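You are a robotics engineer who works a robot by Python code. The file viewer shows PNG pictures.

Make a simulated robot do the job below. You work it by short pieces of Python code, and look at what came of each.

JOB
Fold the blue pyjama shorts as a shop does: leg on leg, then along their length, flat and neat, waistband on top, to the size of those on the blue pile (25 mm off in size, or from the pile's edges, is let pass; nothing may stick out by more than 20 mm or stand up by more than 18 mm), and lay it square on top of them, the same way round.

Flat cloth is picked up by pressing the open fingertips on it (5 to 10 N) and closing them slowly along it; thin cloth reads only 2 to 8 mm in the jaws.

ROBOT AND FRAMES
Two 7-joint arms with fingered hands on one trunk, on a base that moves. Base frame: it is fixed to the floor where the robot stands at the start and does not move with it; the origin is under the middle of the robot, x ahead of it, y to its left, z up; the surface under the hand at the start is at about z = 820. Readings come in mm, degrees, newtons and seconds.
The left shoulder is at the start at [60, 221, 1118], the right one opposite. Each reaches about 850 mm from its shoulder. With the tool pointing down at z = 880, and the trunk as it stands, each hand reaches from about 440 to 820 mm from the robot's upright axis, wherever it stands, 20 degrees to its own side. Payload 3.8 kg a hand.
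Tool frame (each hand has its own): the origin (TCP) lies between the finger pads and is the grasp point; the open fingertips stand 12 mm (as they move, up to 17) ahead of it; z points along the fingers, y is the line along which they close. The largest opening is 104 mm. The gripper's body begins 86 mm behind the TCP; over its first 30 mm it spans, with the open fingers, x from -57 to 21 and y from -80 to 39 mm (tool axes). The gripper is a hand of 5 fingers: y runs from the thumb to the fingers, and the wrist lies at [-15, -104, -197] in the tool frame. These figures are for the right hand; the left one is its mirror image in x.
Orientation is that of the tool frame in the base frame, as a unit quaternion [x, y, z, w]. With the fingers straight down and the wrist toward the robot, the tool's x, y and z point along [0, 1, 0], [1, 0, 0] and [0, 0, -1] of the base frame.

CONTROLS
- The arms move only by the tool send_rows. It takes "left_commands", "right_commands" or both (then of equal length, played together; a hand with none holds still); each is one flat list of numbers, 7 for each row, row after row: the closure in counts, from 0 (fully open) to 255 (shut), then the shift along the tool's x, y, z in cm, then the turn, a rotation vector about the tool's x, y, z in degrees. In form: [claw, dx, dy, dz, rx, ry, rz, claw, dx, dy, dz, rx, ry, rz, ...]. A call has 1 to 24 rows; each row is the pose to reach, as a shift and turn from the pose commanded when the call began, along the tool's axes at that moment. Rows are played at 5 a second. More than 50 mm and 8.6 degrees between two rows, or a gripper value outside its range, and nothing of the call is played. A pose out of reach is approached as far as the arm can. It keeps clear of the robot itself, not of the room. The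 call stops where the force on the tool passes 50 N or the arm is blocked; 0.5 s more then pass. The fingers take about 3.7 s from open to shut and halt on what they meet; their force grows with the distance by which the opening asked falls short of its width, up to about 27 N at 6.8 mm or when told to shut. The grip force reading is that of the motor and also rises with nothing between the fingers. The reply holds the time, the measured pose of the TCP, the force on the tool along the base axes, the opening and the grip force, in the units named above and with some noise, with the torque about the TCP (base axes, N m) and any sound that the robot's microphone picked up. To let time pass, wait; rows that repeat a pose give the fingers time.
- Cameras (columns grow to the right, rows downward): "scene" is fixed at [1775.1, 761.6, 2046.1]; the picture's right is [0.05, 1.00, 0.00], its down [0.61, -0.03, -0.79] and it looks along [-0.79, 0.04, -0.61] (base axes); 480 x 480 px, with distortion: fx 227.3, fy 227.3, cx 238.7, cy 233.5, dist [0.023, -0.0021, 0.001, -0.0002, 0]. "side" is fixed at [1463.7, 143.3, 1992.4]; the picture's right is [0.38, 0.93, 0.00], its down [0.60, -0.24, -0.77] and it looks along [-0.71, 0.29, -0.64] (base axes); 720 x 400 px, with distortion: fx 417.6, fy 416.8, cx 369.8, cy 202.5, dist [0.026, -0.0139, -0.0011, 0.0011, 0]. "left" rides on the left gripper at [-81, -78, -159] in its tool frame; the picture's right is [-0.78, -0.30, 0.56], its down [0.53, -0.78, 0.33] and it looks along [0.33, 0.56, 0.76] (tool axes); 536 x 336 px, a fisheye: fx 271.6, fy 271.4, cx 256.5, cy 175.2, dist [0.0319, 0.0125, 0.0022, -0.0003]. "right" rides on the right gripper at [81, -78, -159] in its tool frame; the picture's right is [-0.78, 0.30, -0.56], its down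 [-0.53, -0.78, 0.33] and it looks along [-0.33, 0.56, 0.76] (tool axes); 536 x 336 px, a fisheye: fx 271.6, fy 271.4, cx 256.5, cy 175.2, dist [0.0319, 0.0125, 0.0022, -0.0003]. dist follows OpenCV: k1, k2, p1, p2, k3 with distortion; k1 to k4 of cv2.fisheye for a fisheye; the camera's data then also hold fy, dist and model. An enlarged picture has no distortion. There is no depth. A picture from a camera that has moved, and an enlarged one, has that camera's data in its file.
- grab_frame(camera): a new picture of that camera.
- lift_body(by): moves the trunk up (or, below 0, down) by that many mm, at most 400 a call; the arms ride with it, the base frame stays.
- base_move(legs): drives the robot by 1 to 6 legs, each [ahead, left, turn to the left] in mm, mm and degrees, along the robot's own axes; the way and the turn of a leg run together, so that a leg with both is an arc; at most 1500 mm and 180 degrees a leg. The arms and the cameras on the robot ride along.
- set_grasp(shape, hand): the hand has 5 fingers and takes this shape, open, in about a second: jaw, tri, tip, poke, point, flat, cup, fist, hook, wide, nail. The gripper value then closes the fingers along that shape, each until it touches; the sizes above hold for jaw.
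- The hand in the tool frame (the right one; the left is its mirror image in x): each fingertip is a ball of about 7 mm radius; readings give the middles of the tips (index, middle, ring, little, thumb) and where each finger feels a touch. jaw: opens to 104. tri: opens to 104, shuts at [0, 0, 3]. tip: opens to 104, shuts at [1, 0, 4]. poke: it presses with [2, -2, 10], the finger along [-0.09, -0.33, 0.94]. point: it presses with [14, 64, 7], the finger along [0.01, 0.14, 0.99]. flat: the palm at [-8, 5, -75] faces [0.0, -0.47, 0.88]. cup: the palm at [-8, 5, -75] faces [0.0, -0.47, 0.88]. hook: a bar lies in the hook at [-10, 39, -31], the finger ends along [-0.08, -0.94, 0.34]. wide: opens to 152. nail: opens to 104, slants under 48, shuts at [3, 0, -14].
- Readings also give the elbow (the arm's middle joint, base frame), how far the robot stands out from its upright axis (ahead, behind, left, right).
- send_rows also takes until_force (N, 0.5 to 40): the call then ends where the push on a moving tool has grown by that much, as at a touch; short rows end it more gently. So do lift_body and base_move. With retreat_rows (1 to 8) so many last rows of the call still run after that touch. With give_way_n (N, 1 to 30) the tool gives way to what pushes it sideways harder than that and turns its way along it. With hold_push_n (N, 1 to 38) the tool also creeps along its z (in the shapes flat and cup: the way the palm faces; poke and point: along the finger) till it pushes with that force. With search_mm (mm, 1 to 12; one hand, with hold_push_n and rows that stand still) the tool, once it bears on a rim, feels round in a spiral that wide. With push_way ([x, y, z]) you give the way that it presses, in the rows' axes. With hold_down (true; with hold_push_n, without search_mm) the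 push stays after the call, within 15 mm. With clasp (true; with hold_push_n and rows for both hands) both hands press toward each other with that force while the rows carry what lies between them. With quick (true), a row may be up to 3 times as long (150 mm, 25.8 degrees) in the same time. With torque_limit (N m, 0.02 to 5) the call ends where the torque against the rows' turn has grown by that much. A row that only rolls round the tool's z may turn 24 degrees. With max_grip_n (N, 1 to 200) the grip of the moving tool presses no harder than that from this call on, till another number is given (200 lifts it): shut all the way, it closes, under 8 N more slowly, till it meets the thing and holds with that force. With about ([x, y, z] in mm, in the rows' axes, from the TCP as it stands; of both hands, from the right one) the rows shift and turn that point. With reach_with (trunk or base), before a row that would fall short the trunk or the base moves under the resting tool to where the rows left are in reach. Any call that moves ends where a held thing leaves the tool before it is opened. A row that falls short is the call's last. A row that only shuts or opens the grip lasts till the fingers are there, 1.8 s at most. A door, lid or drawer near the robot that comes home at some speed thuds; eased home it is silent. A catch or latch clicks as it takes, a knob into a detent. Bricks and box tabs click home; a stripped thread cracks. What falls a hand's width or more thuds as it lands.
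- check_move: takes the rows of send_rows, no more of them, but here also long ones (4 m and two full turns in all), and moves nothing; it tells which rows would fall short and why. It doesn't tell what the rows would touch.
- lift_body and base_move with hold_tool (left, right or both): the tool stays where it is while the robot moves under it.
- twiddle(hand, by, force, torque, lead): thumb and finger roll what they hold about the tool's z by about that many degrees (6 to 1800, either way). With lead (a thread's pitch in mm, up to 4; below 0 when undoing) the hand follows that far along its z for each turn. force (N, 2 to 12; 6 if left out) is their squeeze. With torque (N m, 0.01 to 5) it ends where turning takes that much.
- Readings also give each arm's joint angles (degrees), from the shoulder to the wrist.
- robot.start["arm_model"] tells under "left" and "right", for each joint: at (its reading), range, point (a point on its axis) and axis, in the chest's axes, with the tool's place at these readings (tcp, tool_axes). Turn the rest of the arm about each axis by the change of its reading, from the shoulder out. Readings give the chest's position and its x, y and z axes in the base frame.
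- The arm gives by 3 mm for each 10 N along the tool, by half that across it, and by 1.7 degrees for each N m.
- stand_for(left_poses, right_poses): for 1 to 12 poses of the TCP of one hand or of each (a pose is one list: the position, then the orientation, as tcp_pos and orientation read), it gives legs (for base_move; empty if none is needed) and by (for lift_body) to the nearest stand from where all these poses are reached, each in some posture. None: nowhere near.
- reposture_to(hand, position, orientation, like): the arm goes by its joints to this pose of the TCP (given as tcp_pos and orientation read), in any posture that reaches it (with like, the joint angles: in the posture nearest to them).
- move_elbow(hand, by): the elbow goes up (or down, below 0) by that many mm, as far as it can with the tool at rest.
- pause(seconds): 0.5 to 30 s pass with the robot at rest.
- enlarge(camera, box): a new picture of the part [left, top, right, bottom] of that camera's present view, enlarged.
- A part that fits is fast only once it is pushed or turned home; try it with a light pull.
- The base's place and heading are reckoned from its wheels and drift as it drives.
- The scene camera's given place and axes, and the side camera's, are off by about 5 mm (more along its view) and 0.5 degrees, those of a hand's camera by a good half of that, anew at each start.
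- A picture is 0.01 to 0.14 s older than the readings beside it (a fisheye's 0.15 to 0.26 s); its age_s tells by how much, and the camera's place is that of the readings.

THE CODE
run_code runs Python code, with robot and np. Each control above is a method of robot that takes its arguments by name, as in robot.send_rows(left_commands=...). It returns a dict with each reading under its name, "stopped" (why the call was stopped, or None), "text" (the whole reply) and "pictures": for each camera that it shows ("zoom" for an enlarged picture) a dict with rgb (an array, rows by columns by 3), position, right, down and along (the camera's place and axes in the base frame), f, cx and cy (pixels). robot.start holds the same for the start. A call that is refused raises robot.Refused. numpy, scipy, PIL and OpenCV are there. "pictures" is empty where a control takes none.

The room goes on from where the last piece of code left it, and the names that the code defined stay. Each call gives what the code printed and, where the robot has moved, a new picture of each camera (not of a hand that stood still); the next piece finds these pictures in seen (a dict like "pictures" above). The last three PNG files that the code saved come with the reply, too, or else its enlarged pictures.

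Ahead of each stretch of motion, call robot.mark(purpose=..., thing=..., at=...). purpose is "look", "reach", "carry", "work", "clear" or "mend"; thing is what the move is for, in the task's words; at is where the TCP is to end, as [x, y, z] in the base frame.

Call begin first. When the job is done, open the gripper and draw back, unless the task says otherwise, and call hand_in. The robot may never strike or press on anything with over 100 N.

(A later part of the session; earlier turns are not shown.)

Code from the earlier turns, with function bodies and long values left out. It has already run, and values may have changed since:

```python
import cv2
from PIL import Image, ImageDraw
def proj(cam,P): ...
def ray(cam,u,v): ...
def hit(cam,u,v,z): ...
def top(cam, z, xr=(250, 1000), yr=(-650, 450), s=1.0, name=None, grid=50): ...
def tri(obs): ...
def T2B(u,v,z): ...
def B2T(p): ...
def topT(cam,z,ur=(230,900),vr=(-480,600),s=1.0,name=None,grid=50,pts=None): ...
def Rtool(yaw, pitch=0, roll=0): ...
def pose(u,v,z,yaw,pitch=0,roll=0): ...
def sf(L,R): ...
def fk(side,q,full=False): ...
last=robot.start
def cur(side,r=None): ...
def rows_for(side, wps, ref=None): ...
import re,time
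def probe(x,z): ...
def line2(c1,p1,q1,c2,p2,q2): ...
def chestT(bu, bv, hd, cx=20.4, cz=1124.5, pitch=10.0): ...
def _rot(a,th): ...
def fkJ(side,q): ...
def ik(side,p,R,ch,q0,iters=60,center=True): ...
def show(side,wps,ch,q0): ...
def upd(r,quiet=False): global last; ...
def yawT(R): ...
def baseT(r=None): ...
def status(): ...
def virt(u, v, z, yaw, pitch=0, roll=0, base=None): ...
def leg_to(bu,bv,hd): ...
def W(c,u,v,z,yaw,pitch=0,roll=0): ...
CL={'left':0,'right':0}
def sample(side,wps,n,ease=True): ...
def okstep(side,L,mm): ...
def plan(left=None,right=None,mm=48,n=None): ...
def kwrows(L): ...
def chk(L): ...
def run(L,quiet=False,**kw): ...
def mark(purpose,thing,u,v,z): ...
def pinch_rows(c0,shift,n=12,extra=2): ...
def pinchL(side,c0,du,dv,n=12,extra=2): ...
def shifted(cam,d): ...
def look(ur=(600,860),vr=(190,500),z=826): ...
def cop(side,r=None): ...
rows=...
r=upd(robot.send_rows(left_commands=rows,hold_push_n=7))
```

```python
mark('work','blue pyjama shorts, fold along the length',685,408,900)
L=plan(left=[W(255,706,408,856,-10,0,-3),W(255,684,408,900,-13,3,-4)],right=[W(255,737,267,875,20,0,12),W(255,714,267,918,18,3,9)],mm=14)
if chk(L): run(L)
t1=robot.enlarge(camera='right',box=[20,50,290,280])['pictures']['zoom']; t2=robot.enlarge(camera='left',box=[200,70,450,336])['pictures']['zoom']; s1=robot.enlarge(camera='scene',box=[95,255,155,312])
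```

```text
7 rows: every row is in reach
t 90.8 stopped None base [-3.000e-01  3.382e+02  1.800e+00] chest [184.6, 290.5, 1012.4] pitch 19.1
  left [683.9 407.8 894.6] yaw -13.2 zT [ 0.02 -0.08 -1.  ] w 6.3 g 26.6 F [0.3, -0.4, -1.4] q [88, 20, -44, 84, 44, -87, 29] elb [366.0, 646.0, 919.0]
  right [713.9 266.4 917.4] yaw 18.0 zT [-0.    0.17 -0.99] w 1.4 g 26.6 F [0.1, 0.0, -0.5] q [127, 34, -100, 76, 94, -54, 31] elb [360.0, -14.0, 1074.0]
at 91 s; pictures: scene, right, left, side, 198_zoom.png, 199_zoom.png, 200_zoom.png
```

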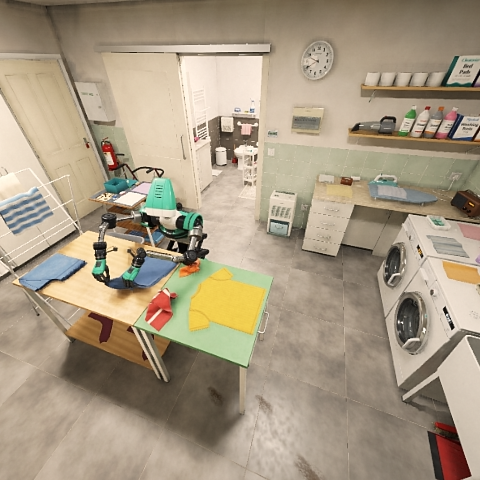

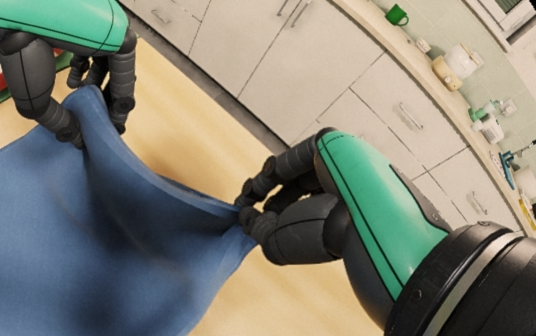

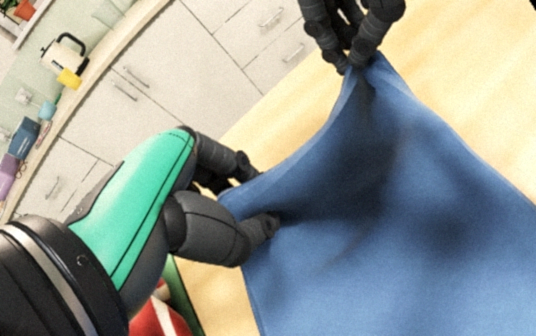

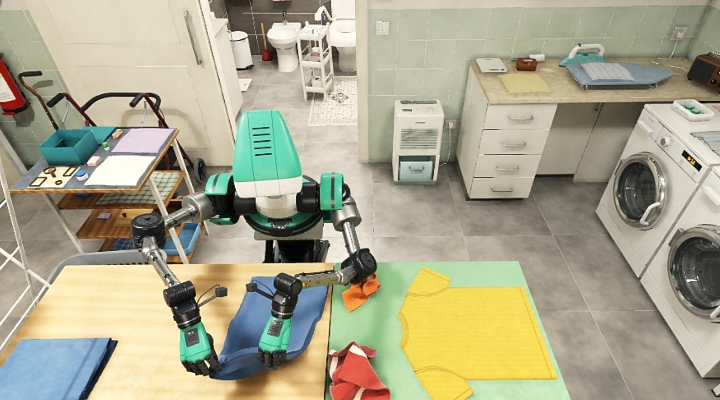

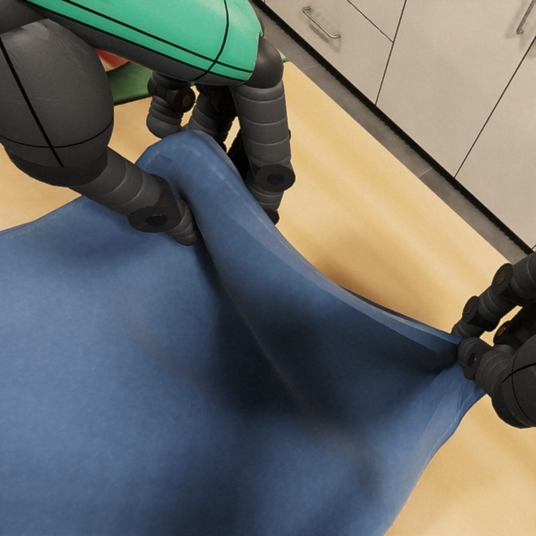

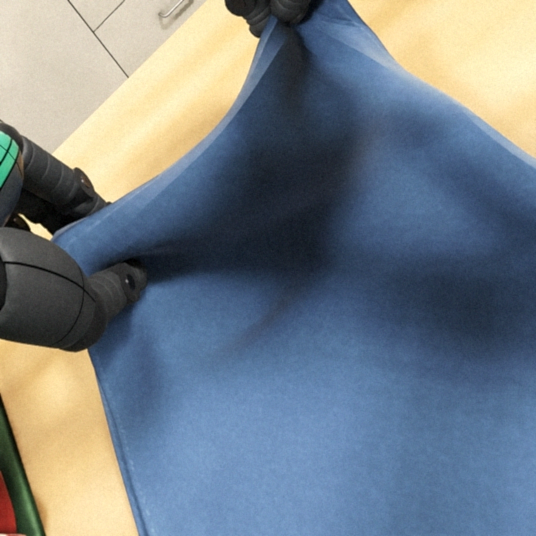

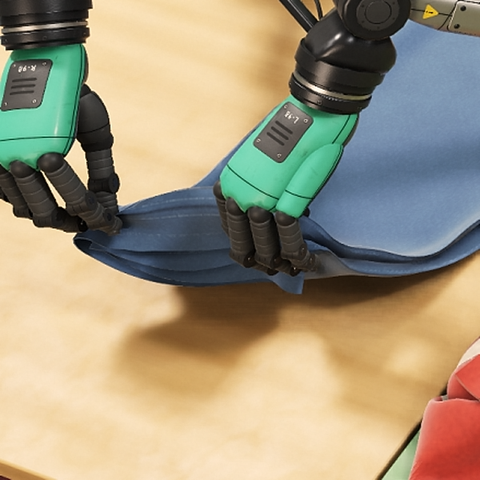

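```python
mark('work','blue pyjama shorts, fold along the length',415,400,962)
L=plan(left=[W(255,640,406,962,-17,5,-5)],right=[W(255,650,265,990,17,5,7)],mm=25)
if chk(L):
    run(L,quiet=True)
    upd(robot.base_move(legs=[leg_to(-225,332,1.8)]))
s2=robot.enlarge(camera='side',box=[195,245,345,400])['pictures']['zoom']; s1=robot.enlarge(camera='scene',box=[100,225,185,305])['pictures']['zoom']
```

```text
5 rows: every row is in reach
t 96.2 stopped None base [-221.4  331.6    1.6] chest [-25.1, 367.4, 1013.3] pitch 19.0
  left [416.4 402.9 961.1] yaw -16.9 zT [ 0.06 -0.11 -0.99] w 3.2 g 26.9 F [0.6, -0.1, -1.3] q [90, 22, -40, 93, 49, -94, 30] elb [140.0, 654.0, 934.0]
  right [426.8 262.8 989.8] yaw 17.1 zT [ 0.05  0.14 -0.99] w 1.4 g 27.0 F [-0.1, -0.2, -0.5] q [137, 41, -99, 92, 91, -62, 41] elb [104.0, -49.0, 1111.0]
at 96 s; pictures: scene, right, left, side, 205_zoom.png, 206_zoom.png
```

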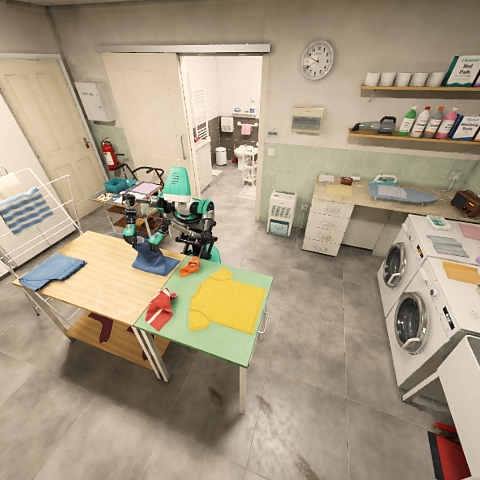

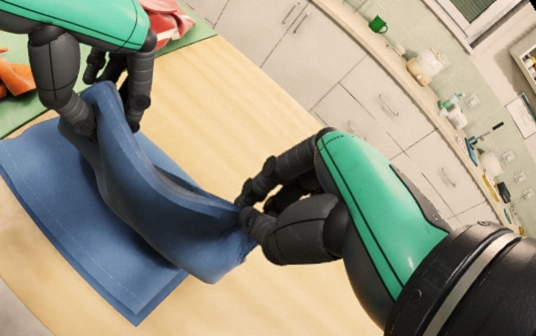

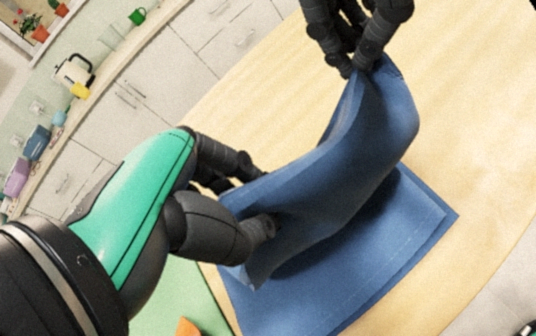

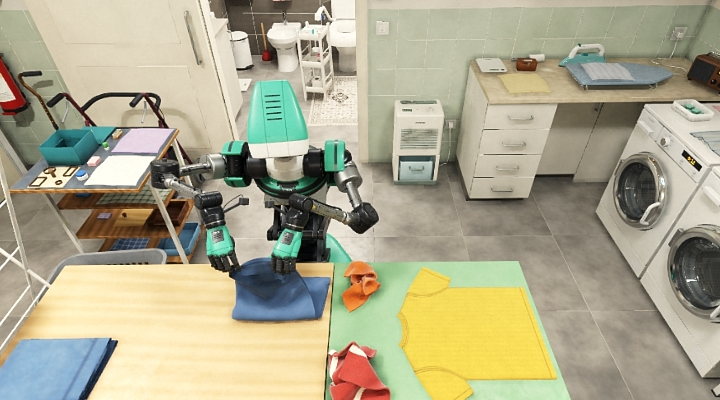

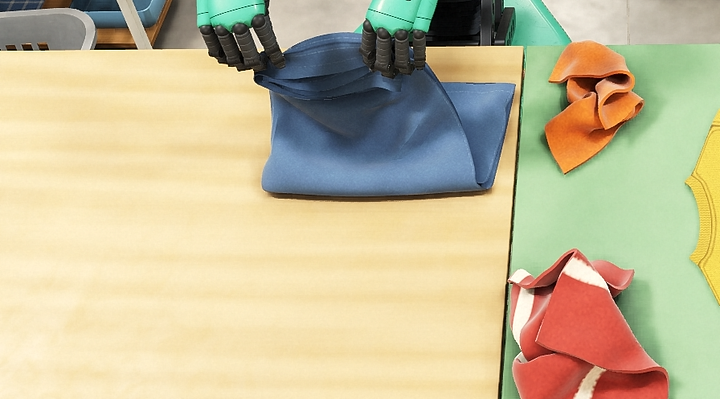

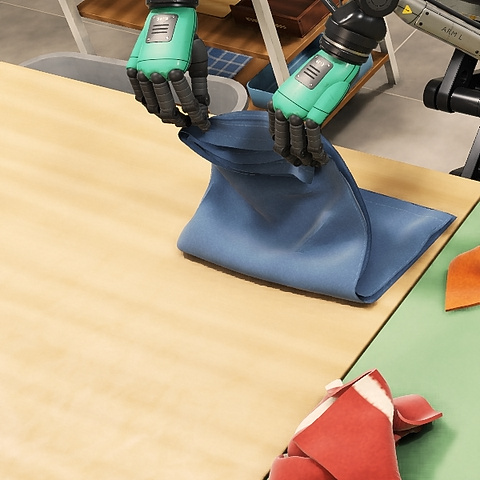

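```python
P11={k:dict(v) for k,v in seen.items() if k!='zoom'}
a=topT(P11['left'],824,ur=(230,620),vr=(170,570),s=1.6); b=topT(P11['right'],824,ur=(230,620),vr=(170,570),s=1.6)
Image.fromarray(np.hstack([a,b])).save('a.png')
a=topT(s2,828,ur=(230,620),vr=(170,570),s=1.6); b=topT(s1,828,ur=(230,620),vr=(170,570),s=1.6)
Image.fromarray(np.hstack([a,b])).save('b.png')
```

```text
at 96 s; pictures: a.png, b.png
```

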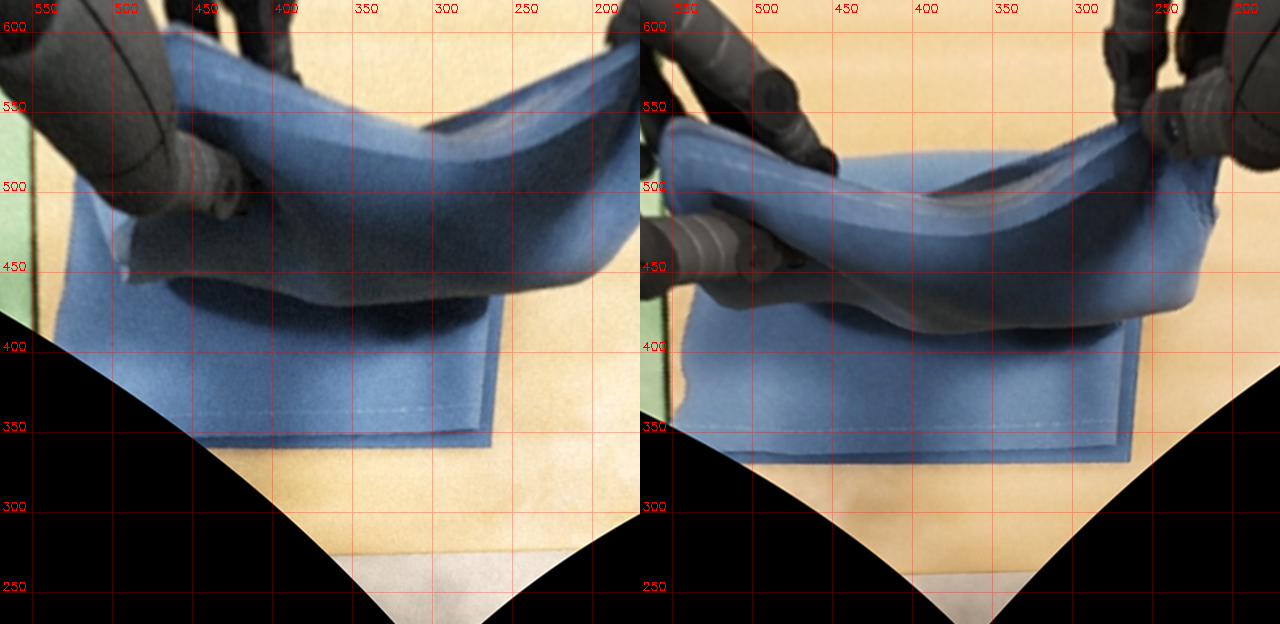

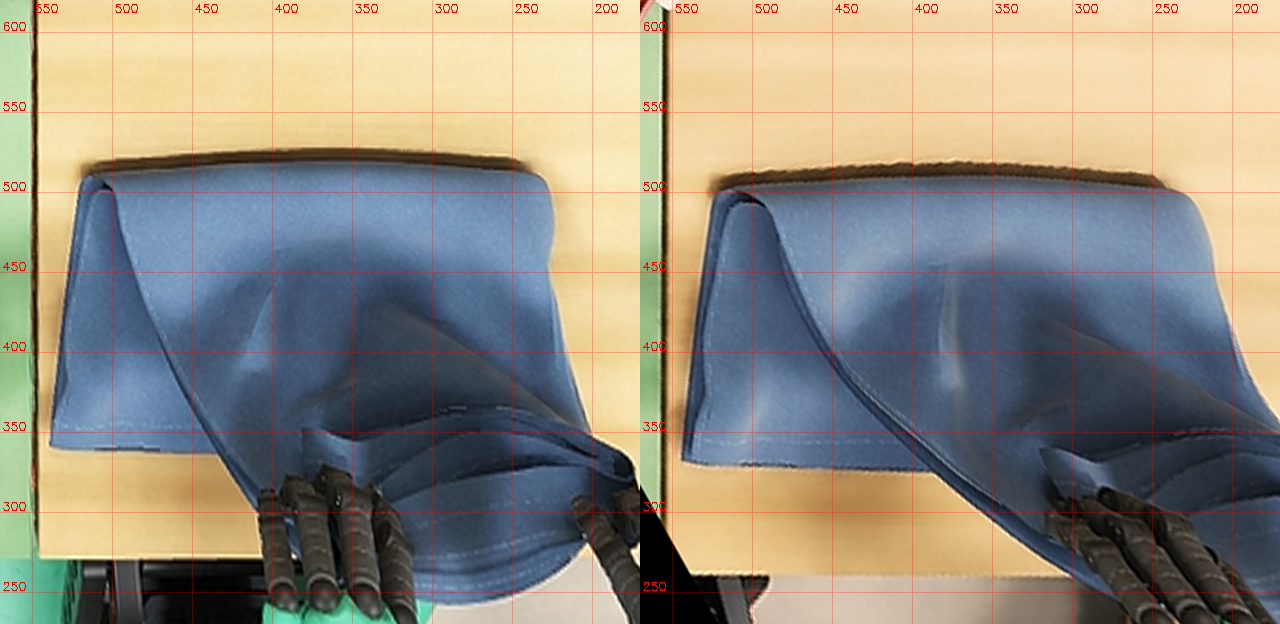

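```python
mark('work','blue pyjama shorts, fold along the length',343,401,850)
L=plan(left=[W(255,375,402,910,-17,12,-5),W(255,343,401,852,-17,18,-5)],right=[W(255,355,259,930,17,12,7),W(255,308,257,857,17,18,7)],mm=20)
if chk(L): run(L)
s2=robot.enlarge(camera='side',box=[215,245,345,335])['pictures']['zoom']; s1=robot.enlarge(camera='scene',box=[120,225,190,290])['pictures']['zoom']
a=topT(s2,835,ur=(200,590),vr=(170,570),s=1.6); b=topT(s1,835,ur=(200,590),vr=(170,570),s=1.6)
Image.fromarray(np.hstack([a,b])).save('a.png'); Image.fromarray(s1['rgb']).save('b.png'); Image.fromarray(s2['rgb']).save('c.png')
```

```text
11 rows: every row is in reach
t 99.0 stopped None base [-221.4  331.6    1.6] chest [-26.4, 367.7, 1015.5] pitch 18.8
  left [342.5 400.4 853. ] yaw -16.8 zT [ 0.27 -0.17 -0.95] w 3.1 g 26.9 F [0.6, 0.2, -0.2] q [62, 37, -40, 126, 33, -78, 42] elb [51.0, 721.0, 841.0]
  right [307.9 256.6 858.2] yaw 17.1 zT [ 0.25  0.21 -0.94] w 1.4 g 27.1 F [0.6, -0.8, 0.2] q [129, 63, -108, 136, 45, -53, 78] elb [43.0, -130.0, 1047.0]
at 99 s; pictures: scene, right, left, side, a.png, b.png, c.png
```

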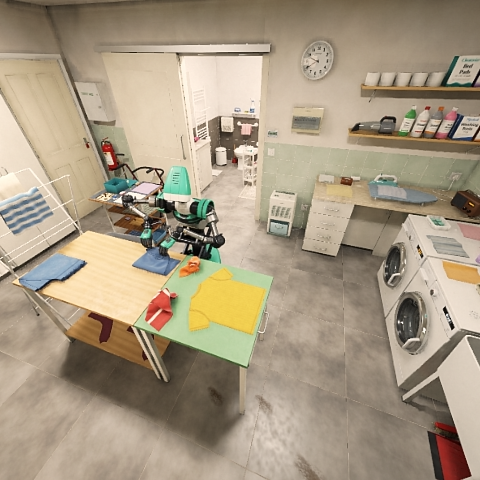

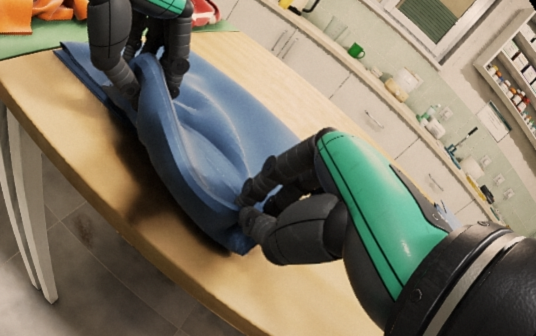

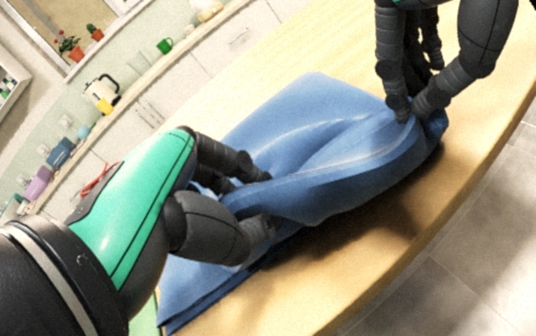

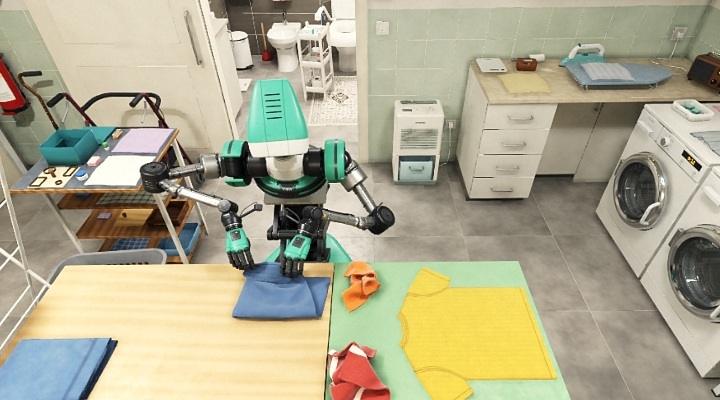

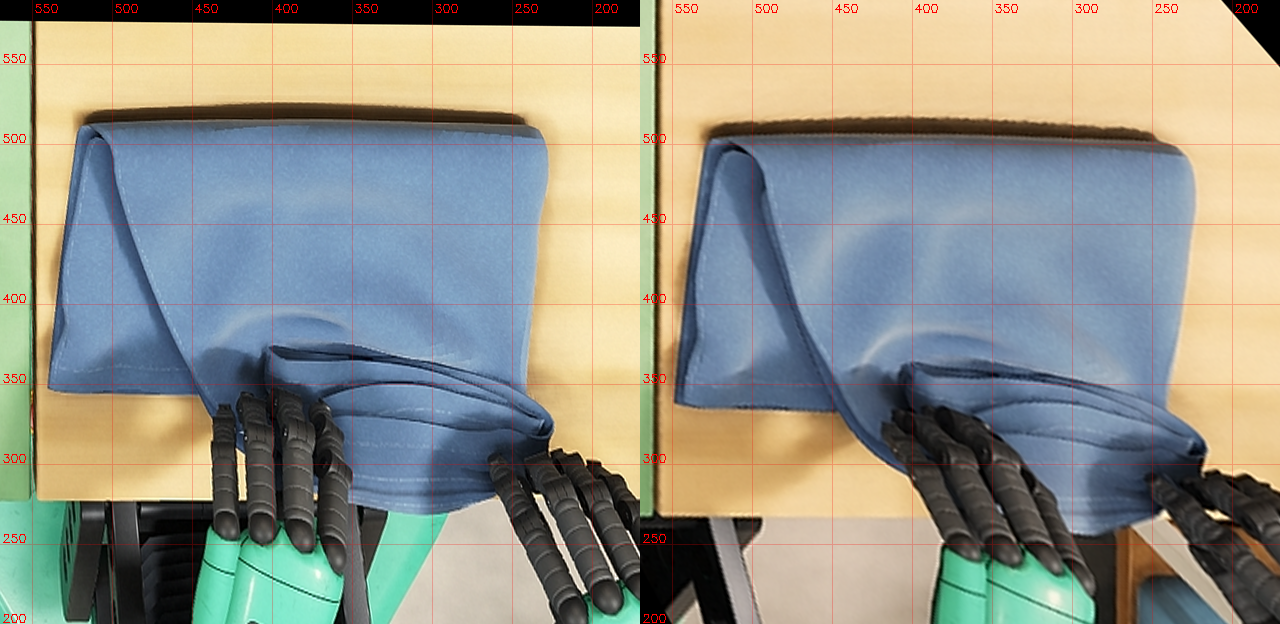

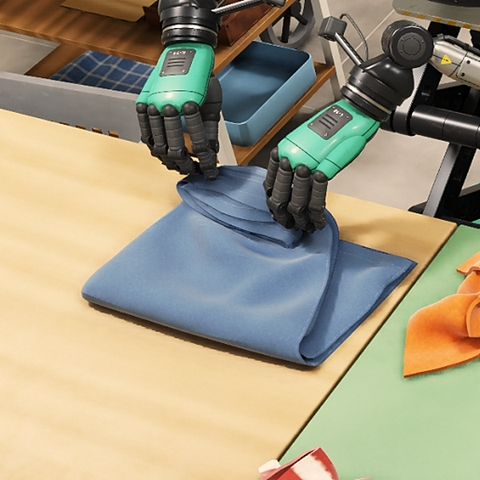

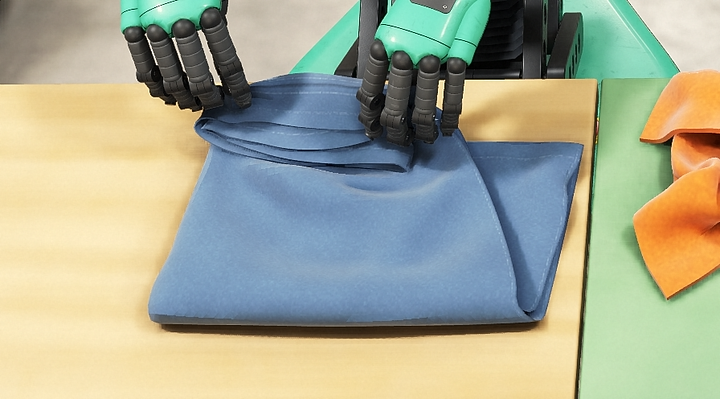

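```python
mark('clear','blue pyjama shorts, waistband',350,397,885)
Ll=[W(225,337,401,851,-17,16,-5),W(195,331,402,851,-17,13,-5),W(165,325,403,853,-16,10,-5),W(135,320,403,857,-16,6,-5),W(105,317,403,864,-15,2,-5),W(75,318,402,874,-15,-2,-5),W(68,328,400,884,-14,-6,-5),W(68,342,398,888,-14,-9,-5),W(68,352,397,886,-14,-11,-5)]
Lr=[W(225,303,256,856,17,16,7),W(195,297,255,855,17,13,7),W(165,291,254,857,17,10,7),W(135,286,254,861,17,6,7),W(105,283,254,868,17,2,7),W(75,286,255,878,17,-2,7),W(68,298,257,888,17,-6,7),W(68,315,259,892,17,-9,7),W(68,328,260,890,17,-11,7)]
L={'left':Ll,'right':Lr}
if chk(L): run(L)
def fixedlook(z=835,ur=(200,590),vr=(170,570)):
    global s1,s2
    s2=robot.enlarge(camera='side',box=[215,245,345,335])['pictures']['zoom']; s1=robot.enlarge(camera='scene',box=[120,225,190,290])['pictures']['zoom']
    a=topT(s2,z,ur=ur,vr=vr,s=1.6); b=topT(s1,z,ur=ur,vr=vr,s=1.6)
    Image.fromarray(np.hstack([a,b])).save('a.png'); Image.fromarray(s1['rgb']).save('b.png'); Image.fromarray(s2['rgb']).save('c.png')
fixedlook()
```

```text
9 rows: every row is in reach
t 101.9 stopped None base [-221.4  331.6    1.6] chest [-25.4, 367.5, 1013.0] pitch 19.0
  left [351.7 397.5 885.4] yaw -14.1 zT [-0.2  -0.03 -0.98] w 77.9 g 0.1 F [-0.1, -0.1, -1.0] q [86, 24, -45, 99, 55, -104, 40] elb [131.0, 662.0, 913.0]
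  right [327.7 260.6 888.9] yaw 17.1 zT [-0.22  0.06 -0.97] w 76.5 g 0.0 F [-0.3, 0.1, -0.2] q [135, 46, -103, 108, 94, -67, 50] elb [96.0, -71.0, 1091.0]
at 102 s; pictures: scene, right, left, side, a.png, b.png, c.png
```

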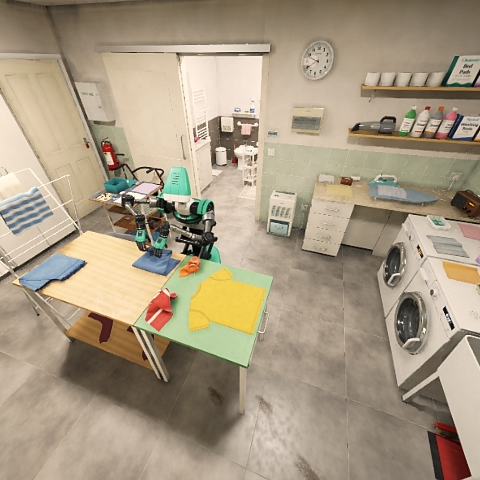

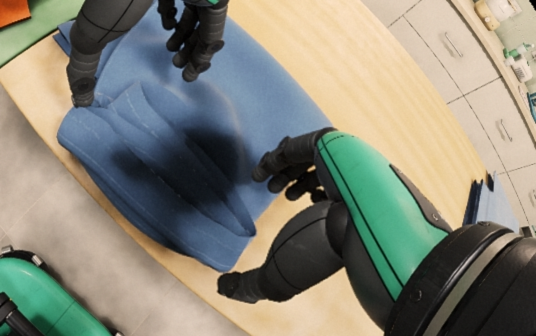

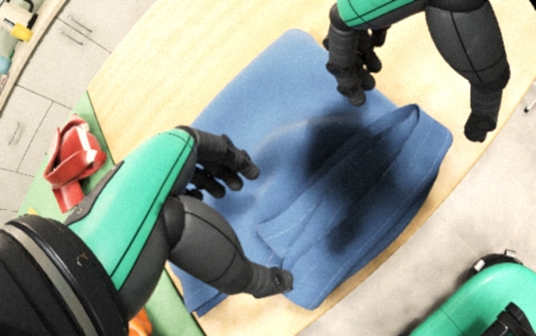

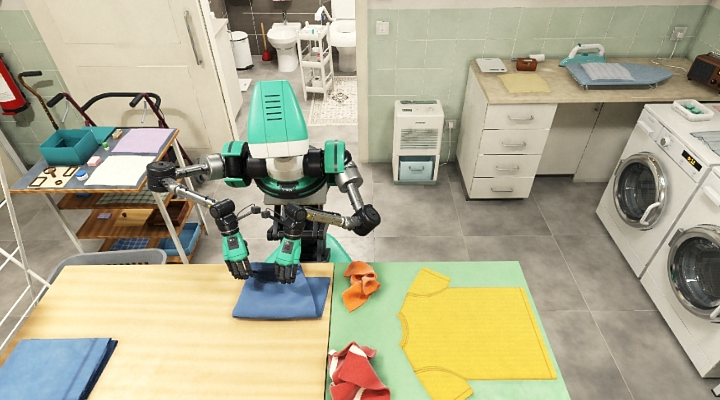

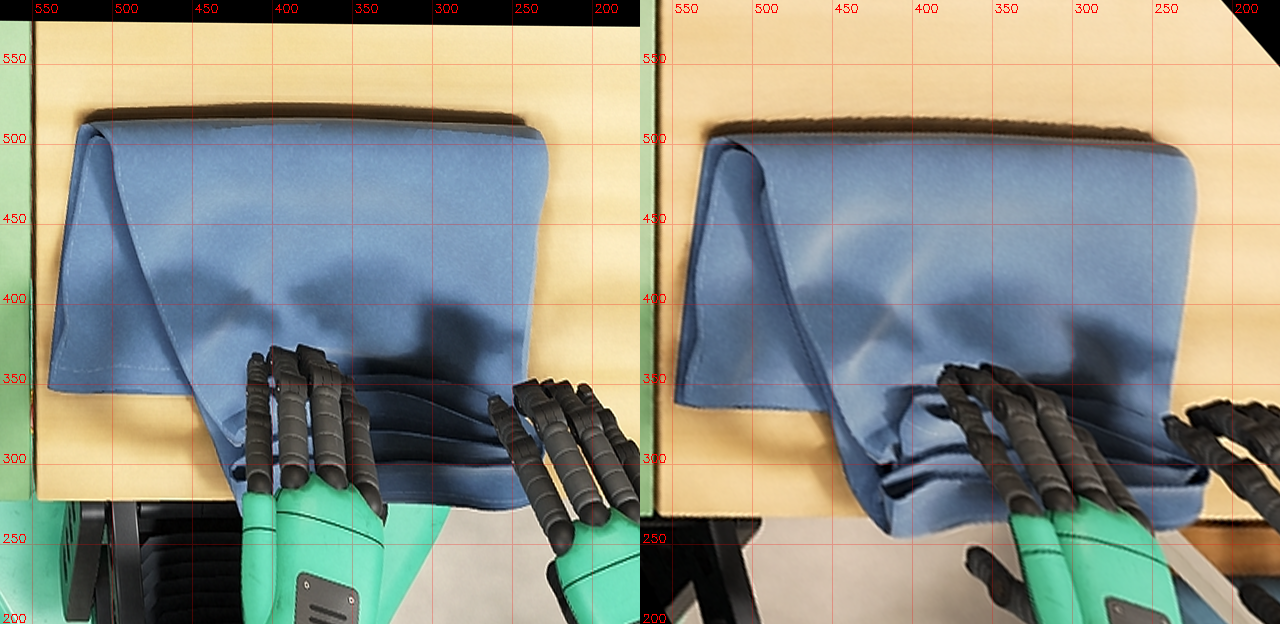

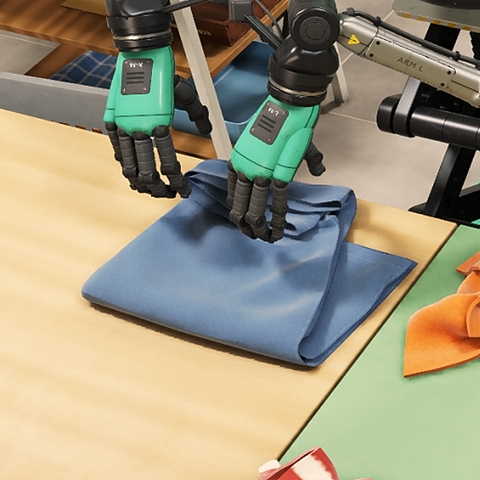

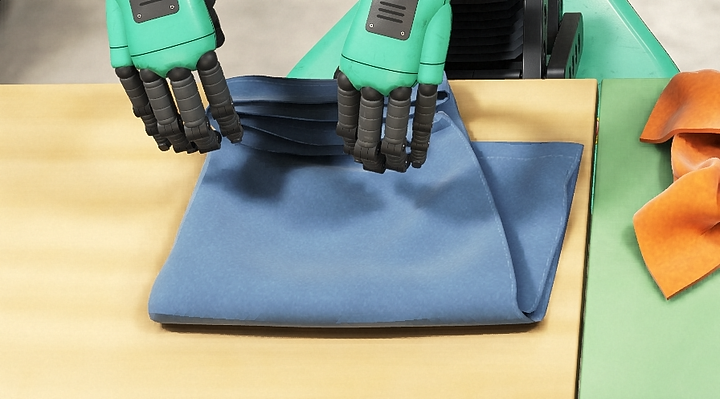

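```python
P12={k:dict(v) for k,v in seen.items() if k!='zoom'}
t1=robot.enlarge(camera='right',box=[30,40,290,300])['pictures']['zoom']; t2=robot.enlarge(camera='left',box=[210,70,470,330])['pictures']['zoom']
a=topT(t2,840,ur=(230,490),vr=(190,490),s=2.2,grid=25); b=topT(t1,840,ur=(230,490),vr=(190,490),s=2.2,grid=25)
Image.fromarray(np.hstack([a,b])).save('a.png'); Image.fromarray(np.hstack([t2['rgb'],t1['rgb']])).save('b.png')
Image.fromarray(robot.enlarge(camera='scene',box=[140,238,180,270])['pictures']['zoom']['rgb']).save('c.png')
print(B2T(tri([(P12['left'],257,226),(P12['right'],138,81)])[0]), B2T(tri([(P12['left'],417,105),(P12['right'],254,234)])[0]), B2T(tri([(P12['left'],315,308),(P12['right'],58,137)])[0]))
```

```text
[356.86977831 408.62643249 862.1       ] [342.3568457  240.83187123 841.1       ] [276.6039591  417.85076261 847.4       ]
at 102 s; pictures: a.png, b.png, c.png
```

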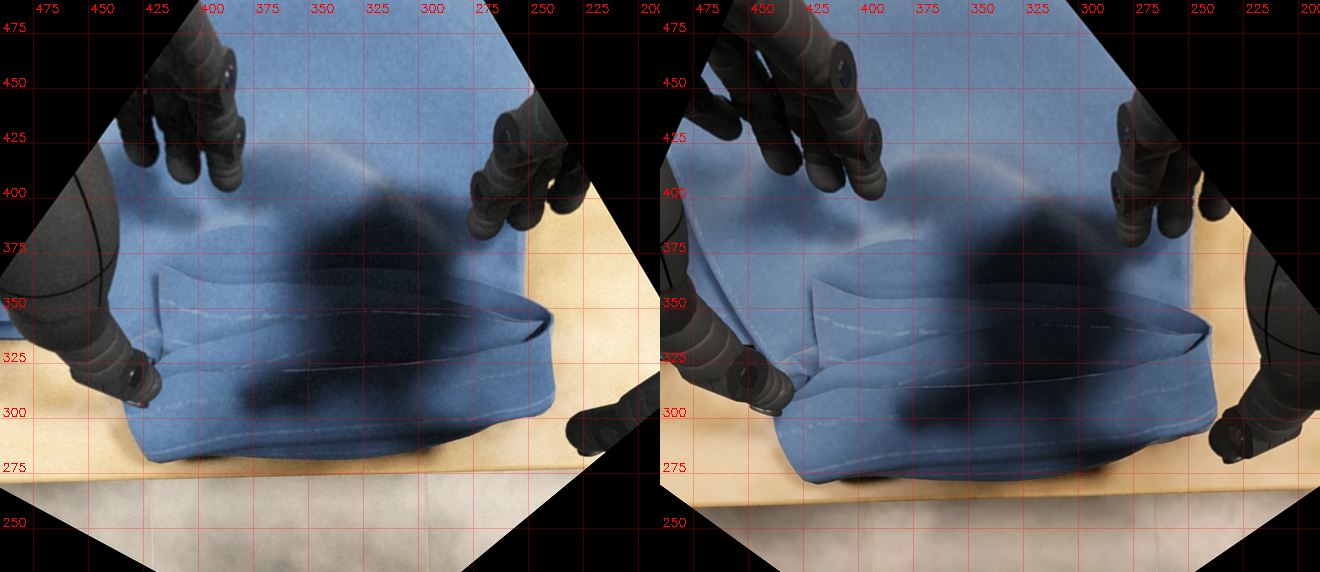

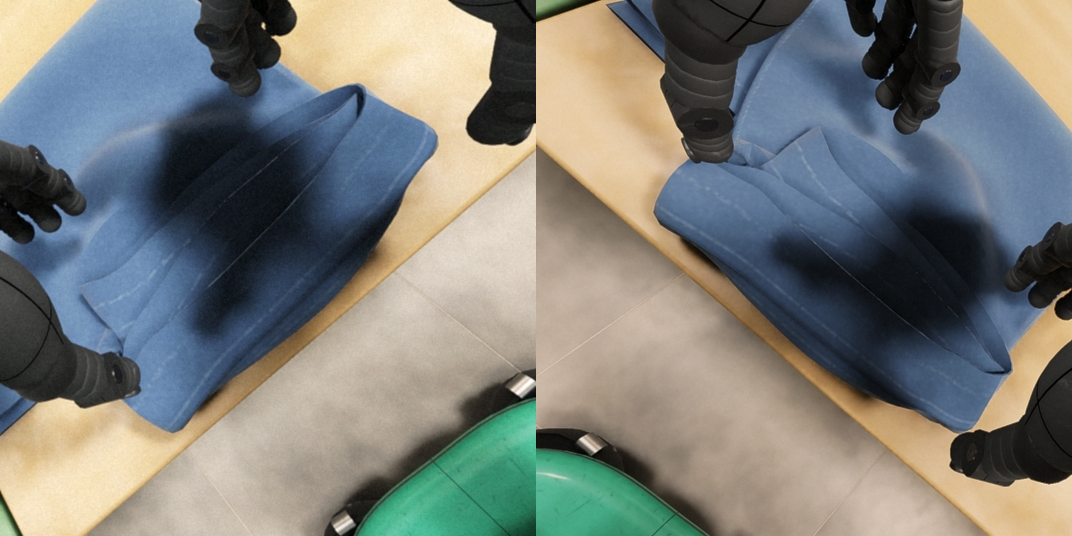

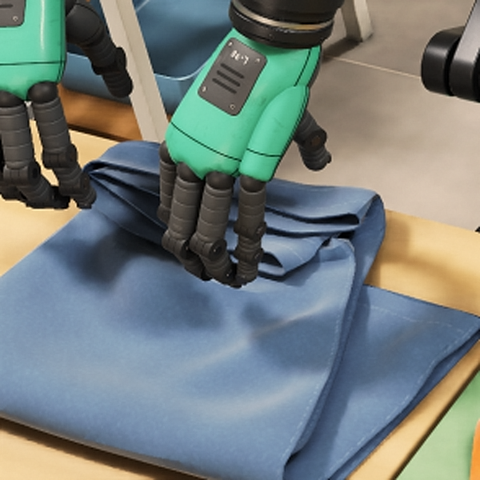

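```python
mark('work','blue pyjama shorts, smooth the waistband out',190,398,856)
sl=[(30,345,879,-15),(0,340,868,-20),(0,337,860,-20)]+[(0,u,z,-20) for u,z in [(327,859),(315,859),(303,859),(291,858.5),(279,858),(267,857),(255,856),(243,855.5),(231,855),(219,855),(207,855),(195,855),(183,855),(175,857),(175,870),(180,888)]]
sr=[(30,327,883,-15),(0,323,872,-20),(0,321,864,-20)]+[(0,u,z,-20) for u,z in [(312,863),(301,863),(290,863),(279,862.5),(268,862),(257,861),(246,860),(235,859.5),(224,859),(213,859),(202,859),(191,859),(180,859),(175,861),(175,874),(180,892)]]
L={'left':[W(c,u,400,z,-14,p,-5) for c,u,z,p in sl],'right':[W(c,u,262,z,16,p,7) for c,u,z,p in sr]}
if chk(L): run(L)
fixedlook()
```

```text
19 rows: every row is in reach
t 106.2 stopped None base [-221.4  331.6    1.6] chest [-25.9, 367.6, 1014.2] pitch 18.9
  left [179.7 400.  888.1] yaw -14.2 zT [-0.35 -0.   -0.94] w 103.0 g 0.0 F [0.4, -0.1, -0.3] q [100, 42, -61, 128, 84, -102, 69] elb [101.0, 737.0, 979.0]
  right [179.8 261.9 892.1] yaw 15.7 zT [-0.36  0.02 -0.93] w 95.8 g 0.0 F [-0.3, -0.1, 0.0] q [141, 53, -101, 131, 102, -76, 67] elb [62.0, -98.0, 1103.0]
at 107 s; pictures: scene, right, left, side, a.png, b.png, c.png
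```

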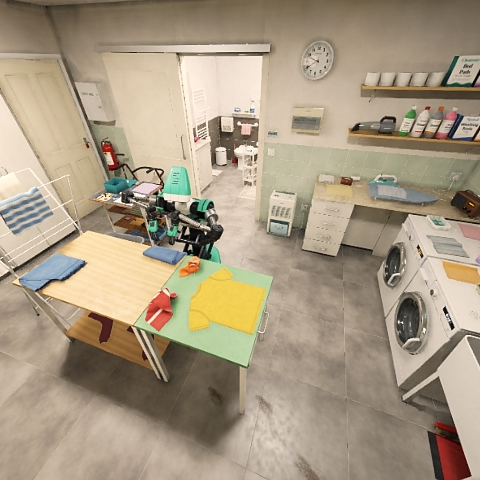

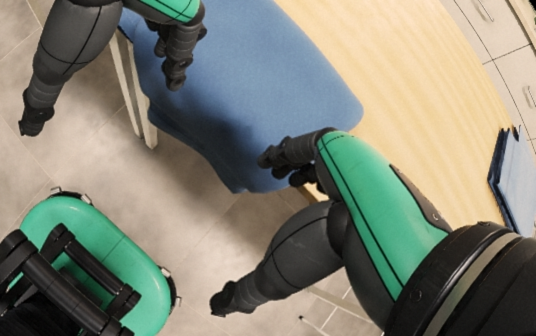

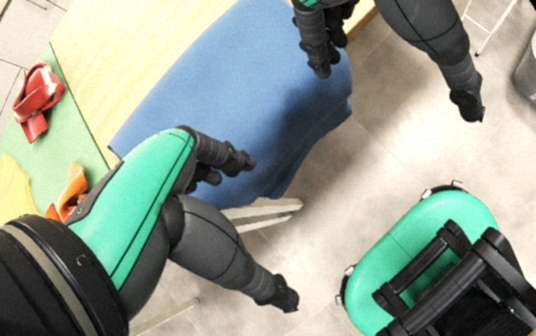

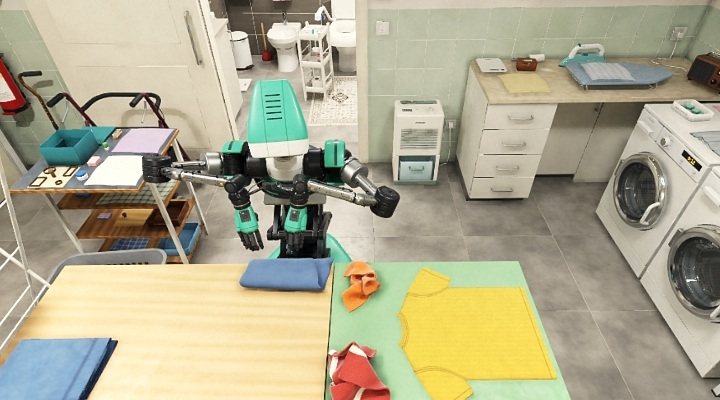

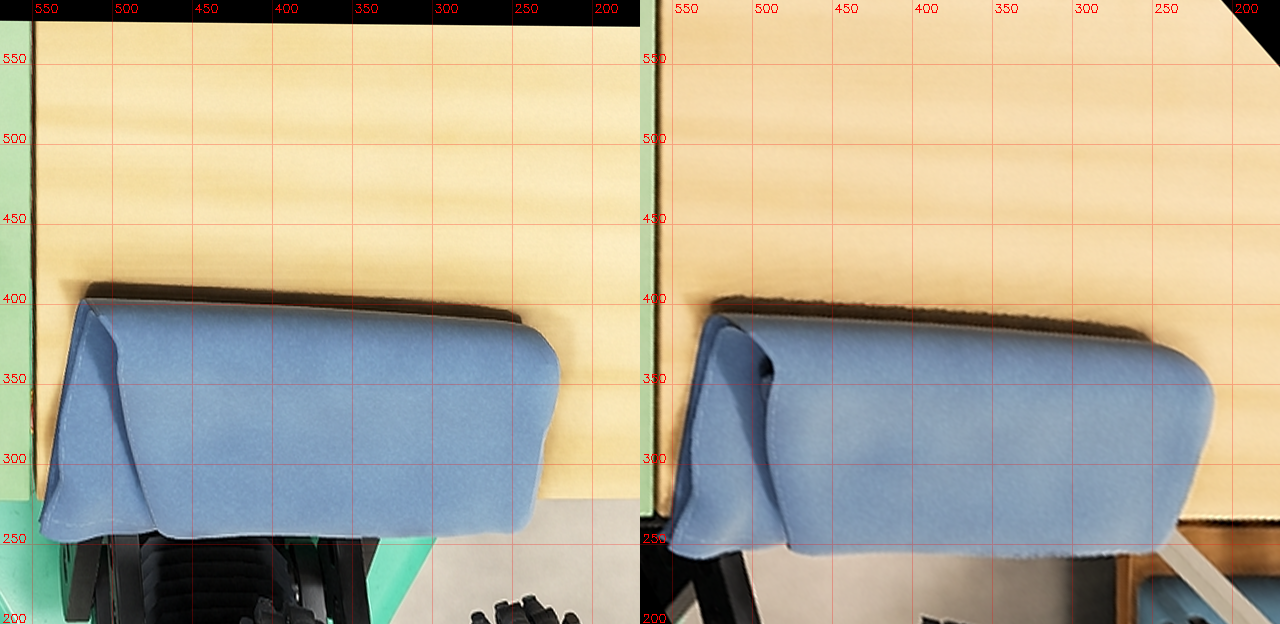

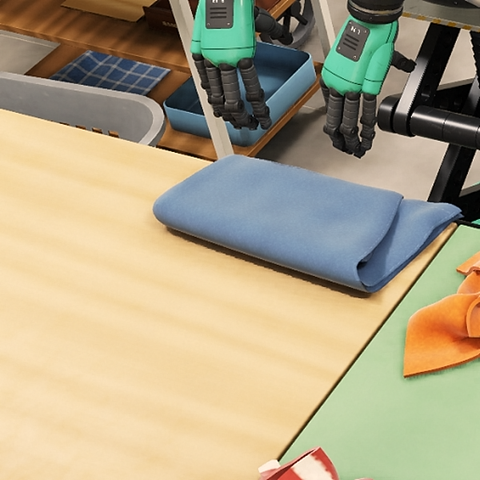

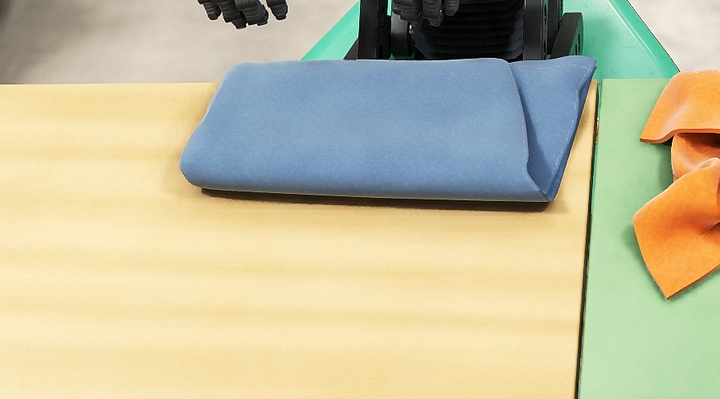

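```python
P13={k:dict(v) for k,v in seen.items() if k!='zoom'}
old=s2
t1=robot.enlarge(camera='right',box=[90,10,370,230])['pictures']['zoom']; t2=robot.enlarge(camera='left',box=[130,0,390,240])['pictures']['zoom']
Image.fromarray(np.hstack([t2['rgb'],t1['rgb']])).save('b.png')
rr=robot.enlarge(camera='side',box=[215,245,345,335]); s2=rr['pictures']['zoom']; print(rr.get('clock'))
print(np.abs(s2['rgb'].astype(int)-old['rgb']).mean())
a=topT(s2,824,ur=(150,480),vr=(170,590),s=1.6); b=topT(old,824,ur=(150,480),vr=(170,590),s=1.6)
Image.fromarray(np.hstack([a,b])).save('a.png')
Image.fromarray(robot.enlarge(camera='scene',box=[150,240,192,272])['pictures']['zoom']['rgb']).save('c.png')
```

```text
None
1.6385489185927782
at 110 s; pictures: b.png, a.png, c.png
```

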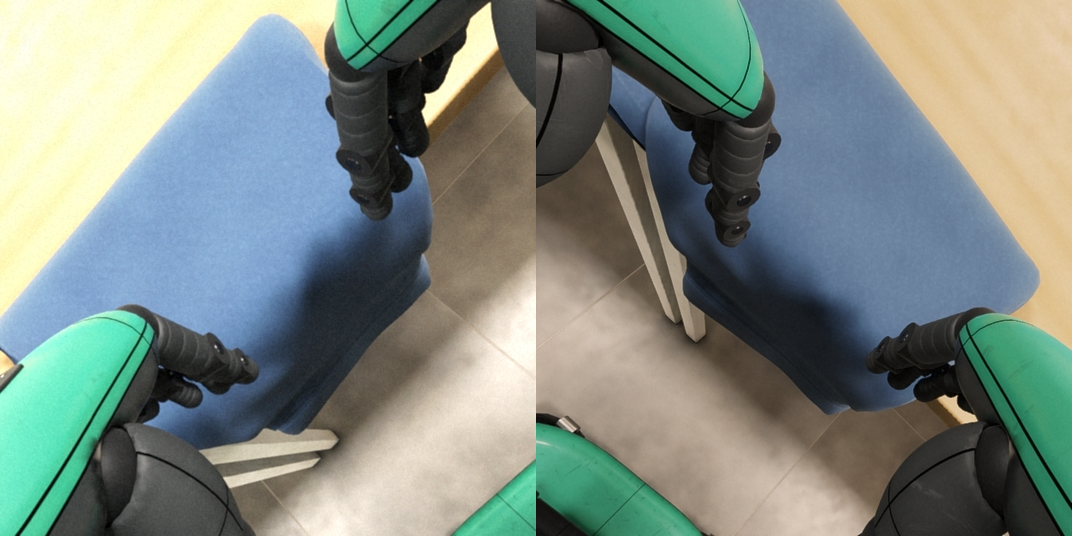

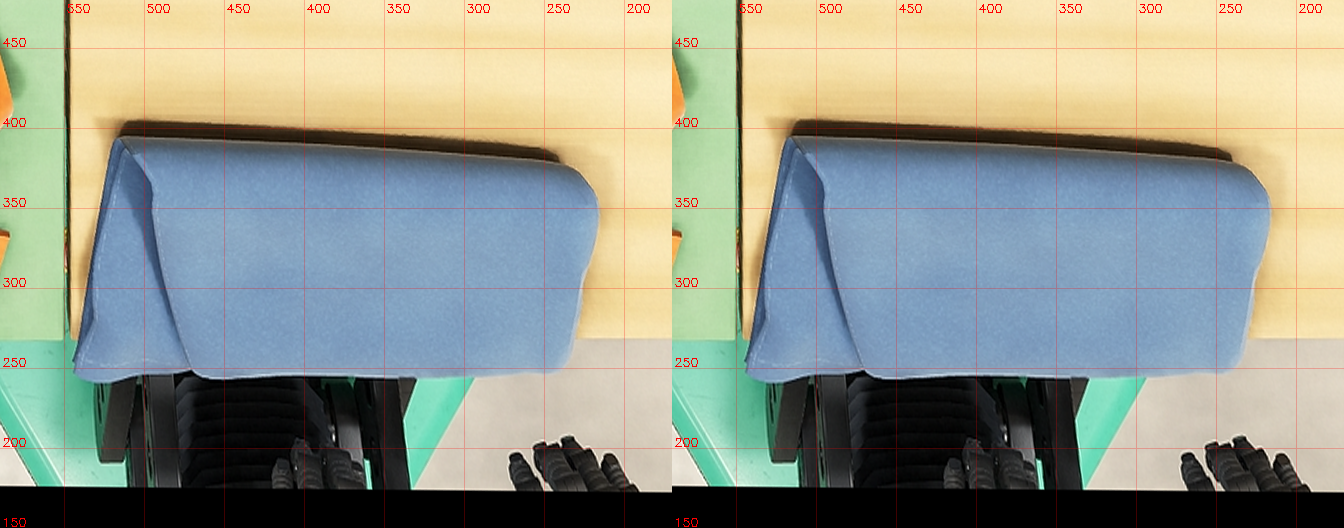

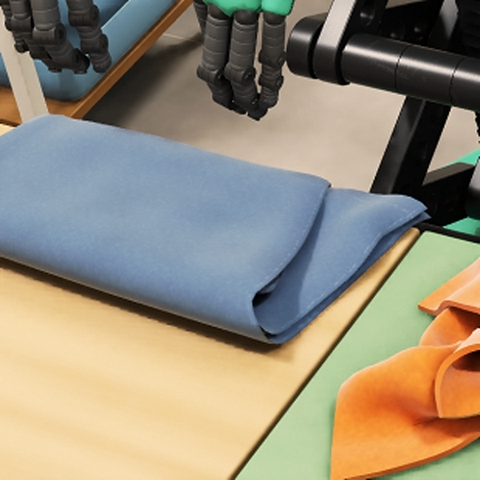

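```python
sc=robot.enlarge(camera='scene',box=[150,240,192,272])['pictures']['zoom']
sd=robot.enlarge(camera='side',box=[285,250,345,300])['pictures']['zoom']
bk=robot.enlarge(camera='left',box=[420,0,536,150])['pictures']['zoom']
Image.fromarray(cv2.resize(sc['rgb'],(960,960),interpolation=cv2.INTER_CUBIC)).save('a.png')
Image.fromarray(cv2.resize(sd['rgb'],None,fx=1.6,fy=1.6,interpolation=cv2.INTER_CUBIC)).save('b.png')
Image.fromarray(bk['rgb']).save('c.png')
```

```text
at 112 s; pictures: a.png, b.png, c.png
```

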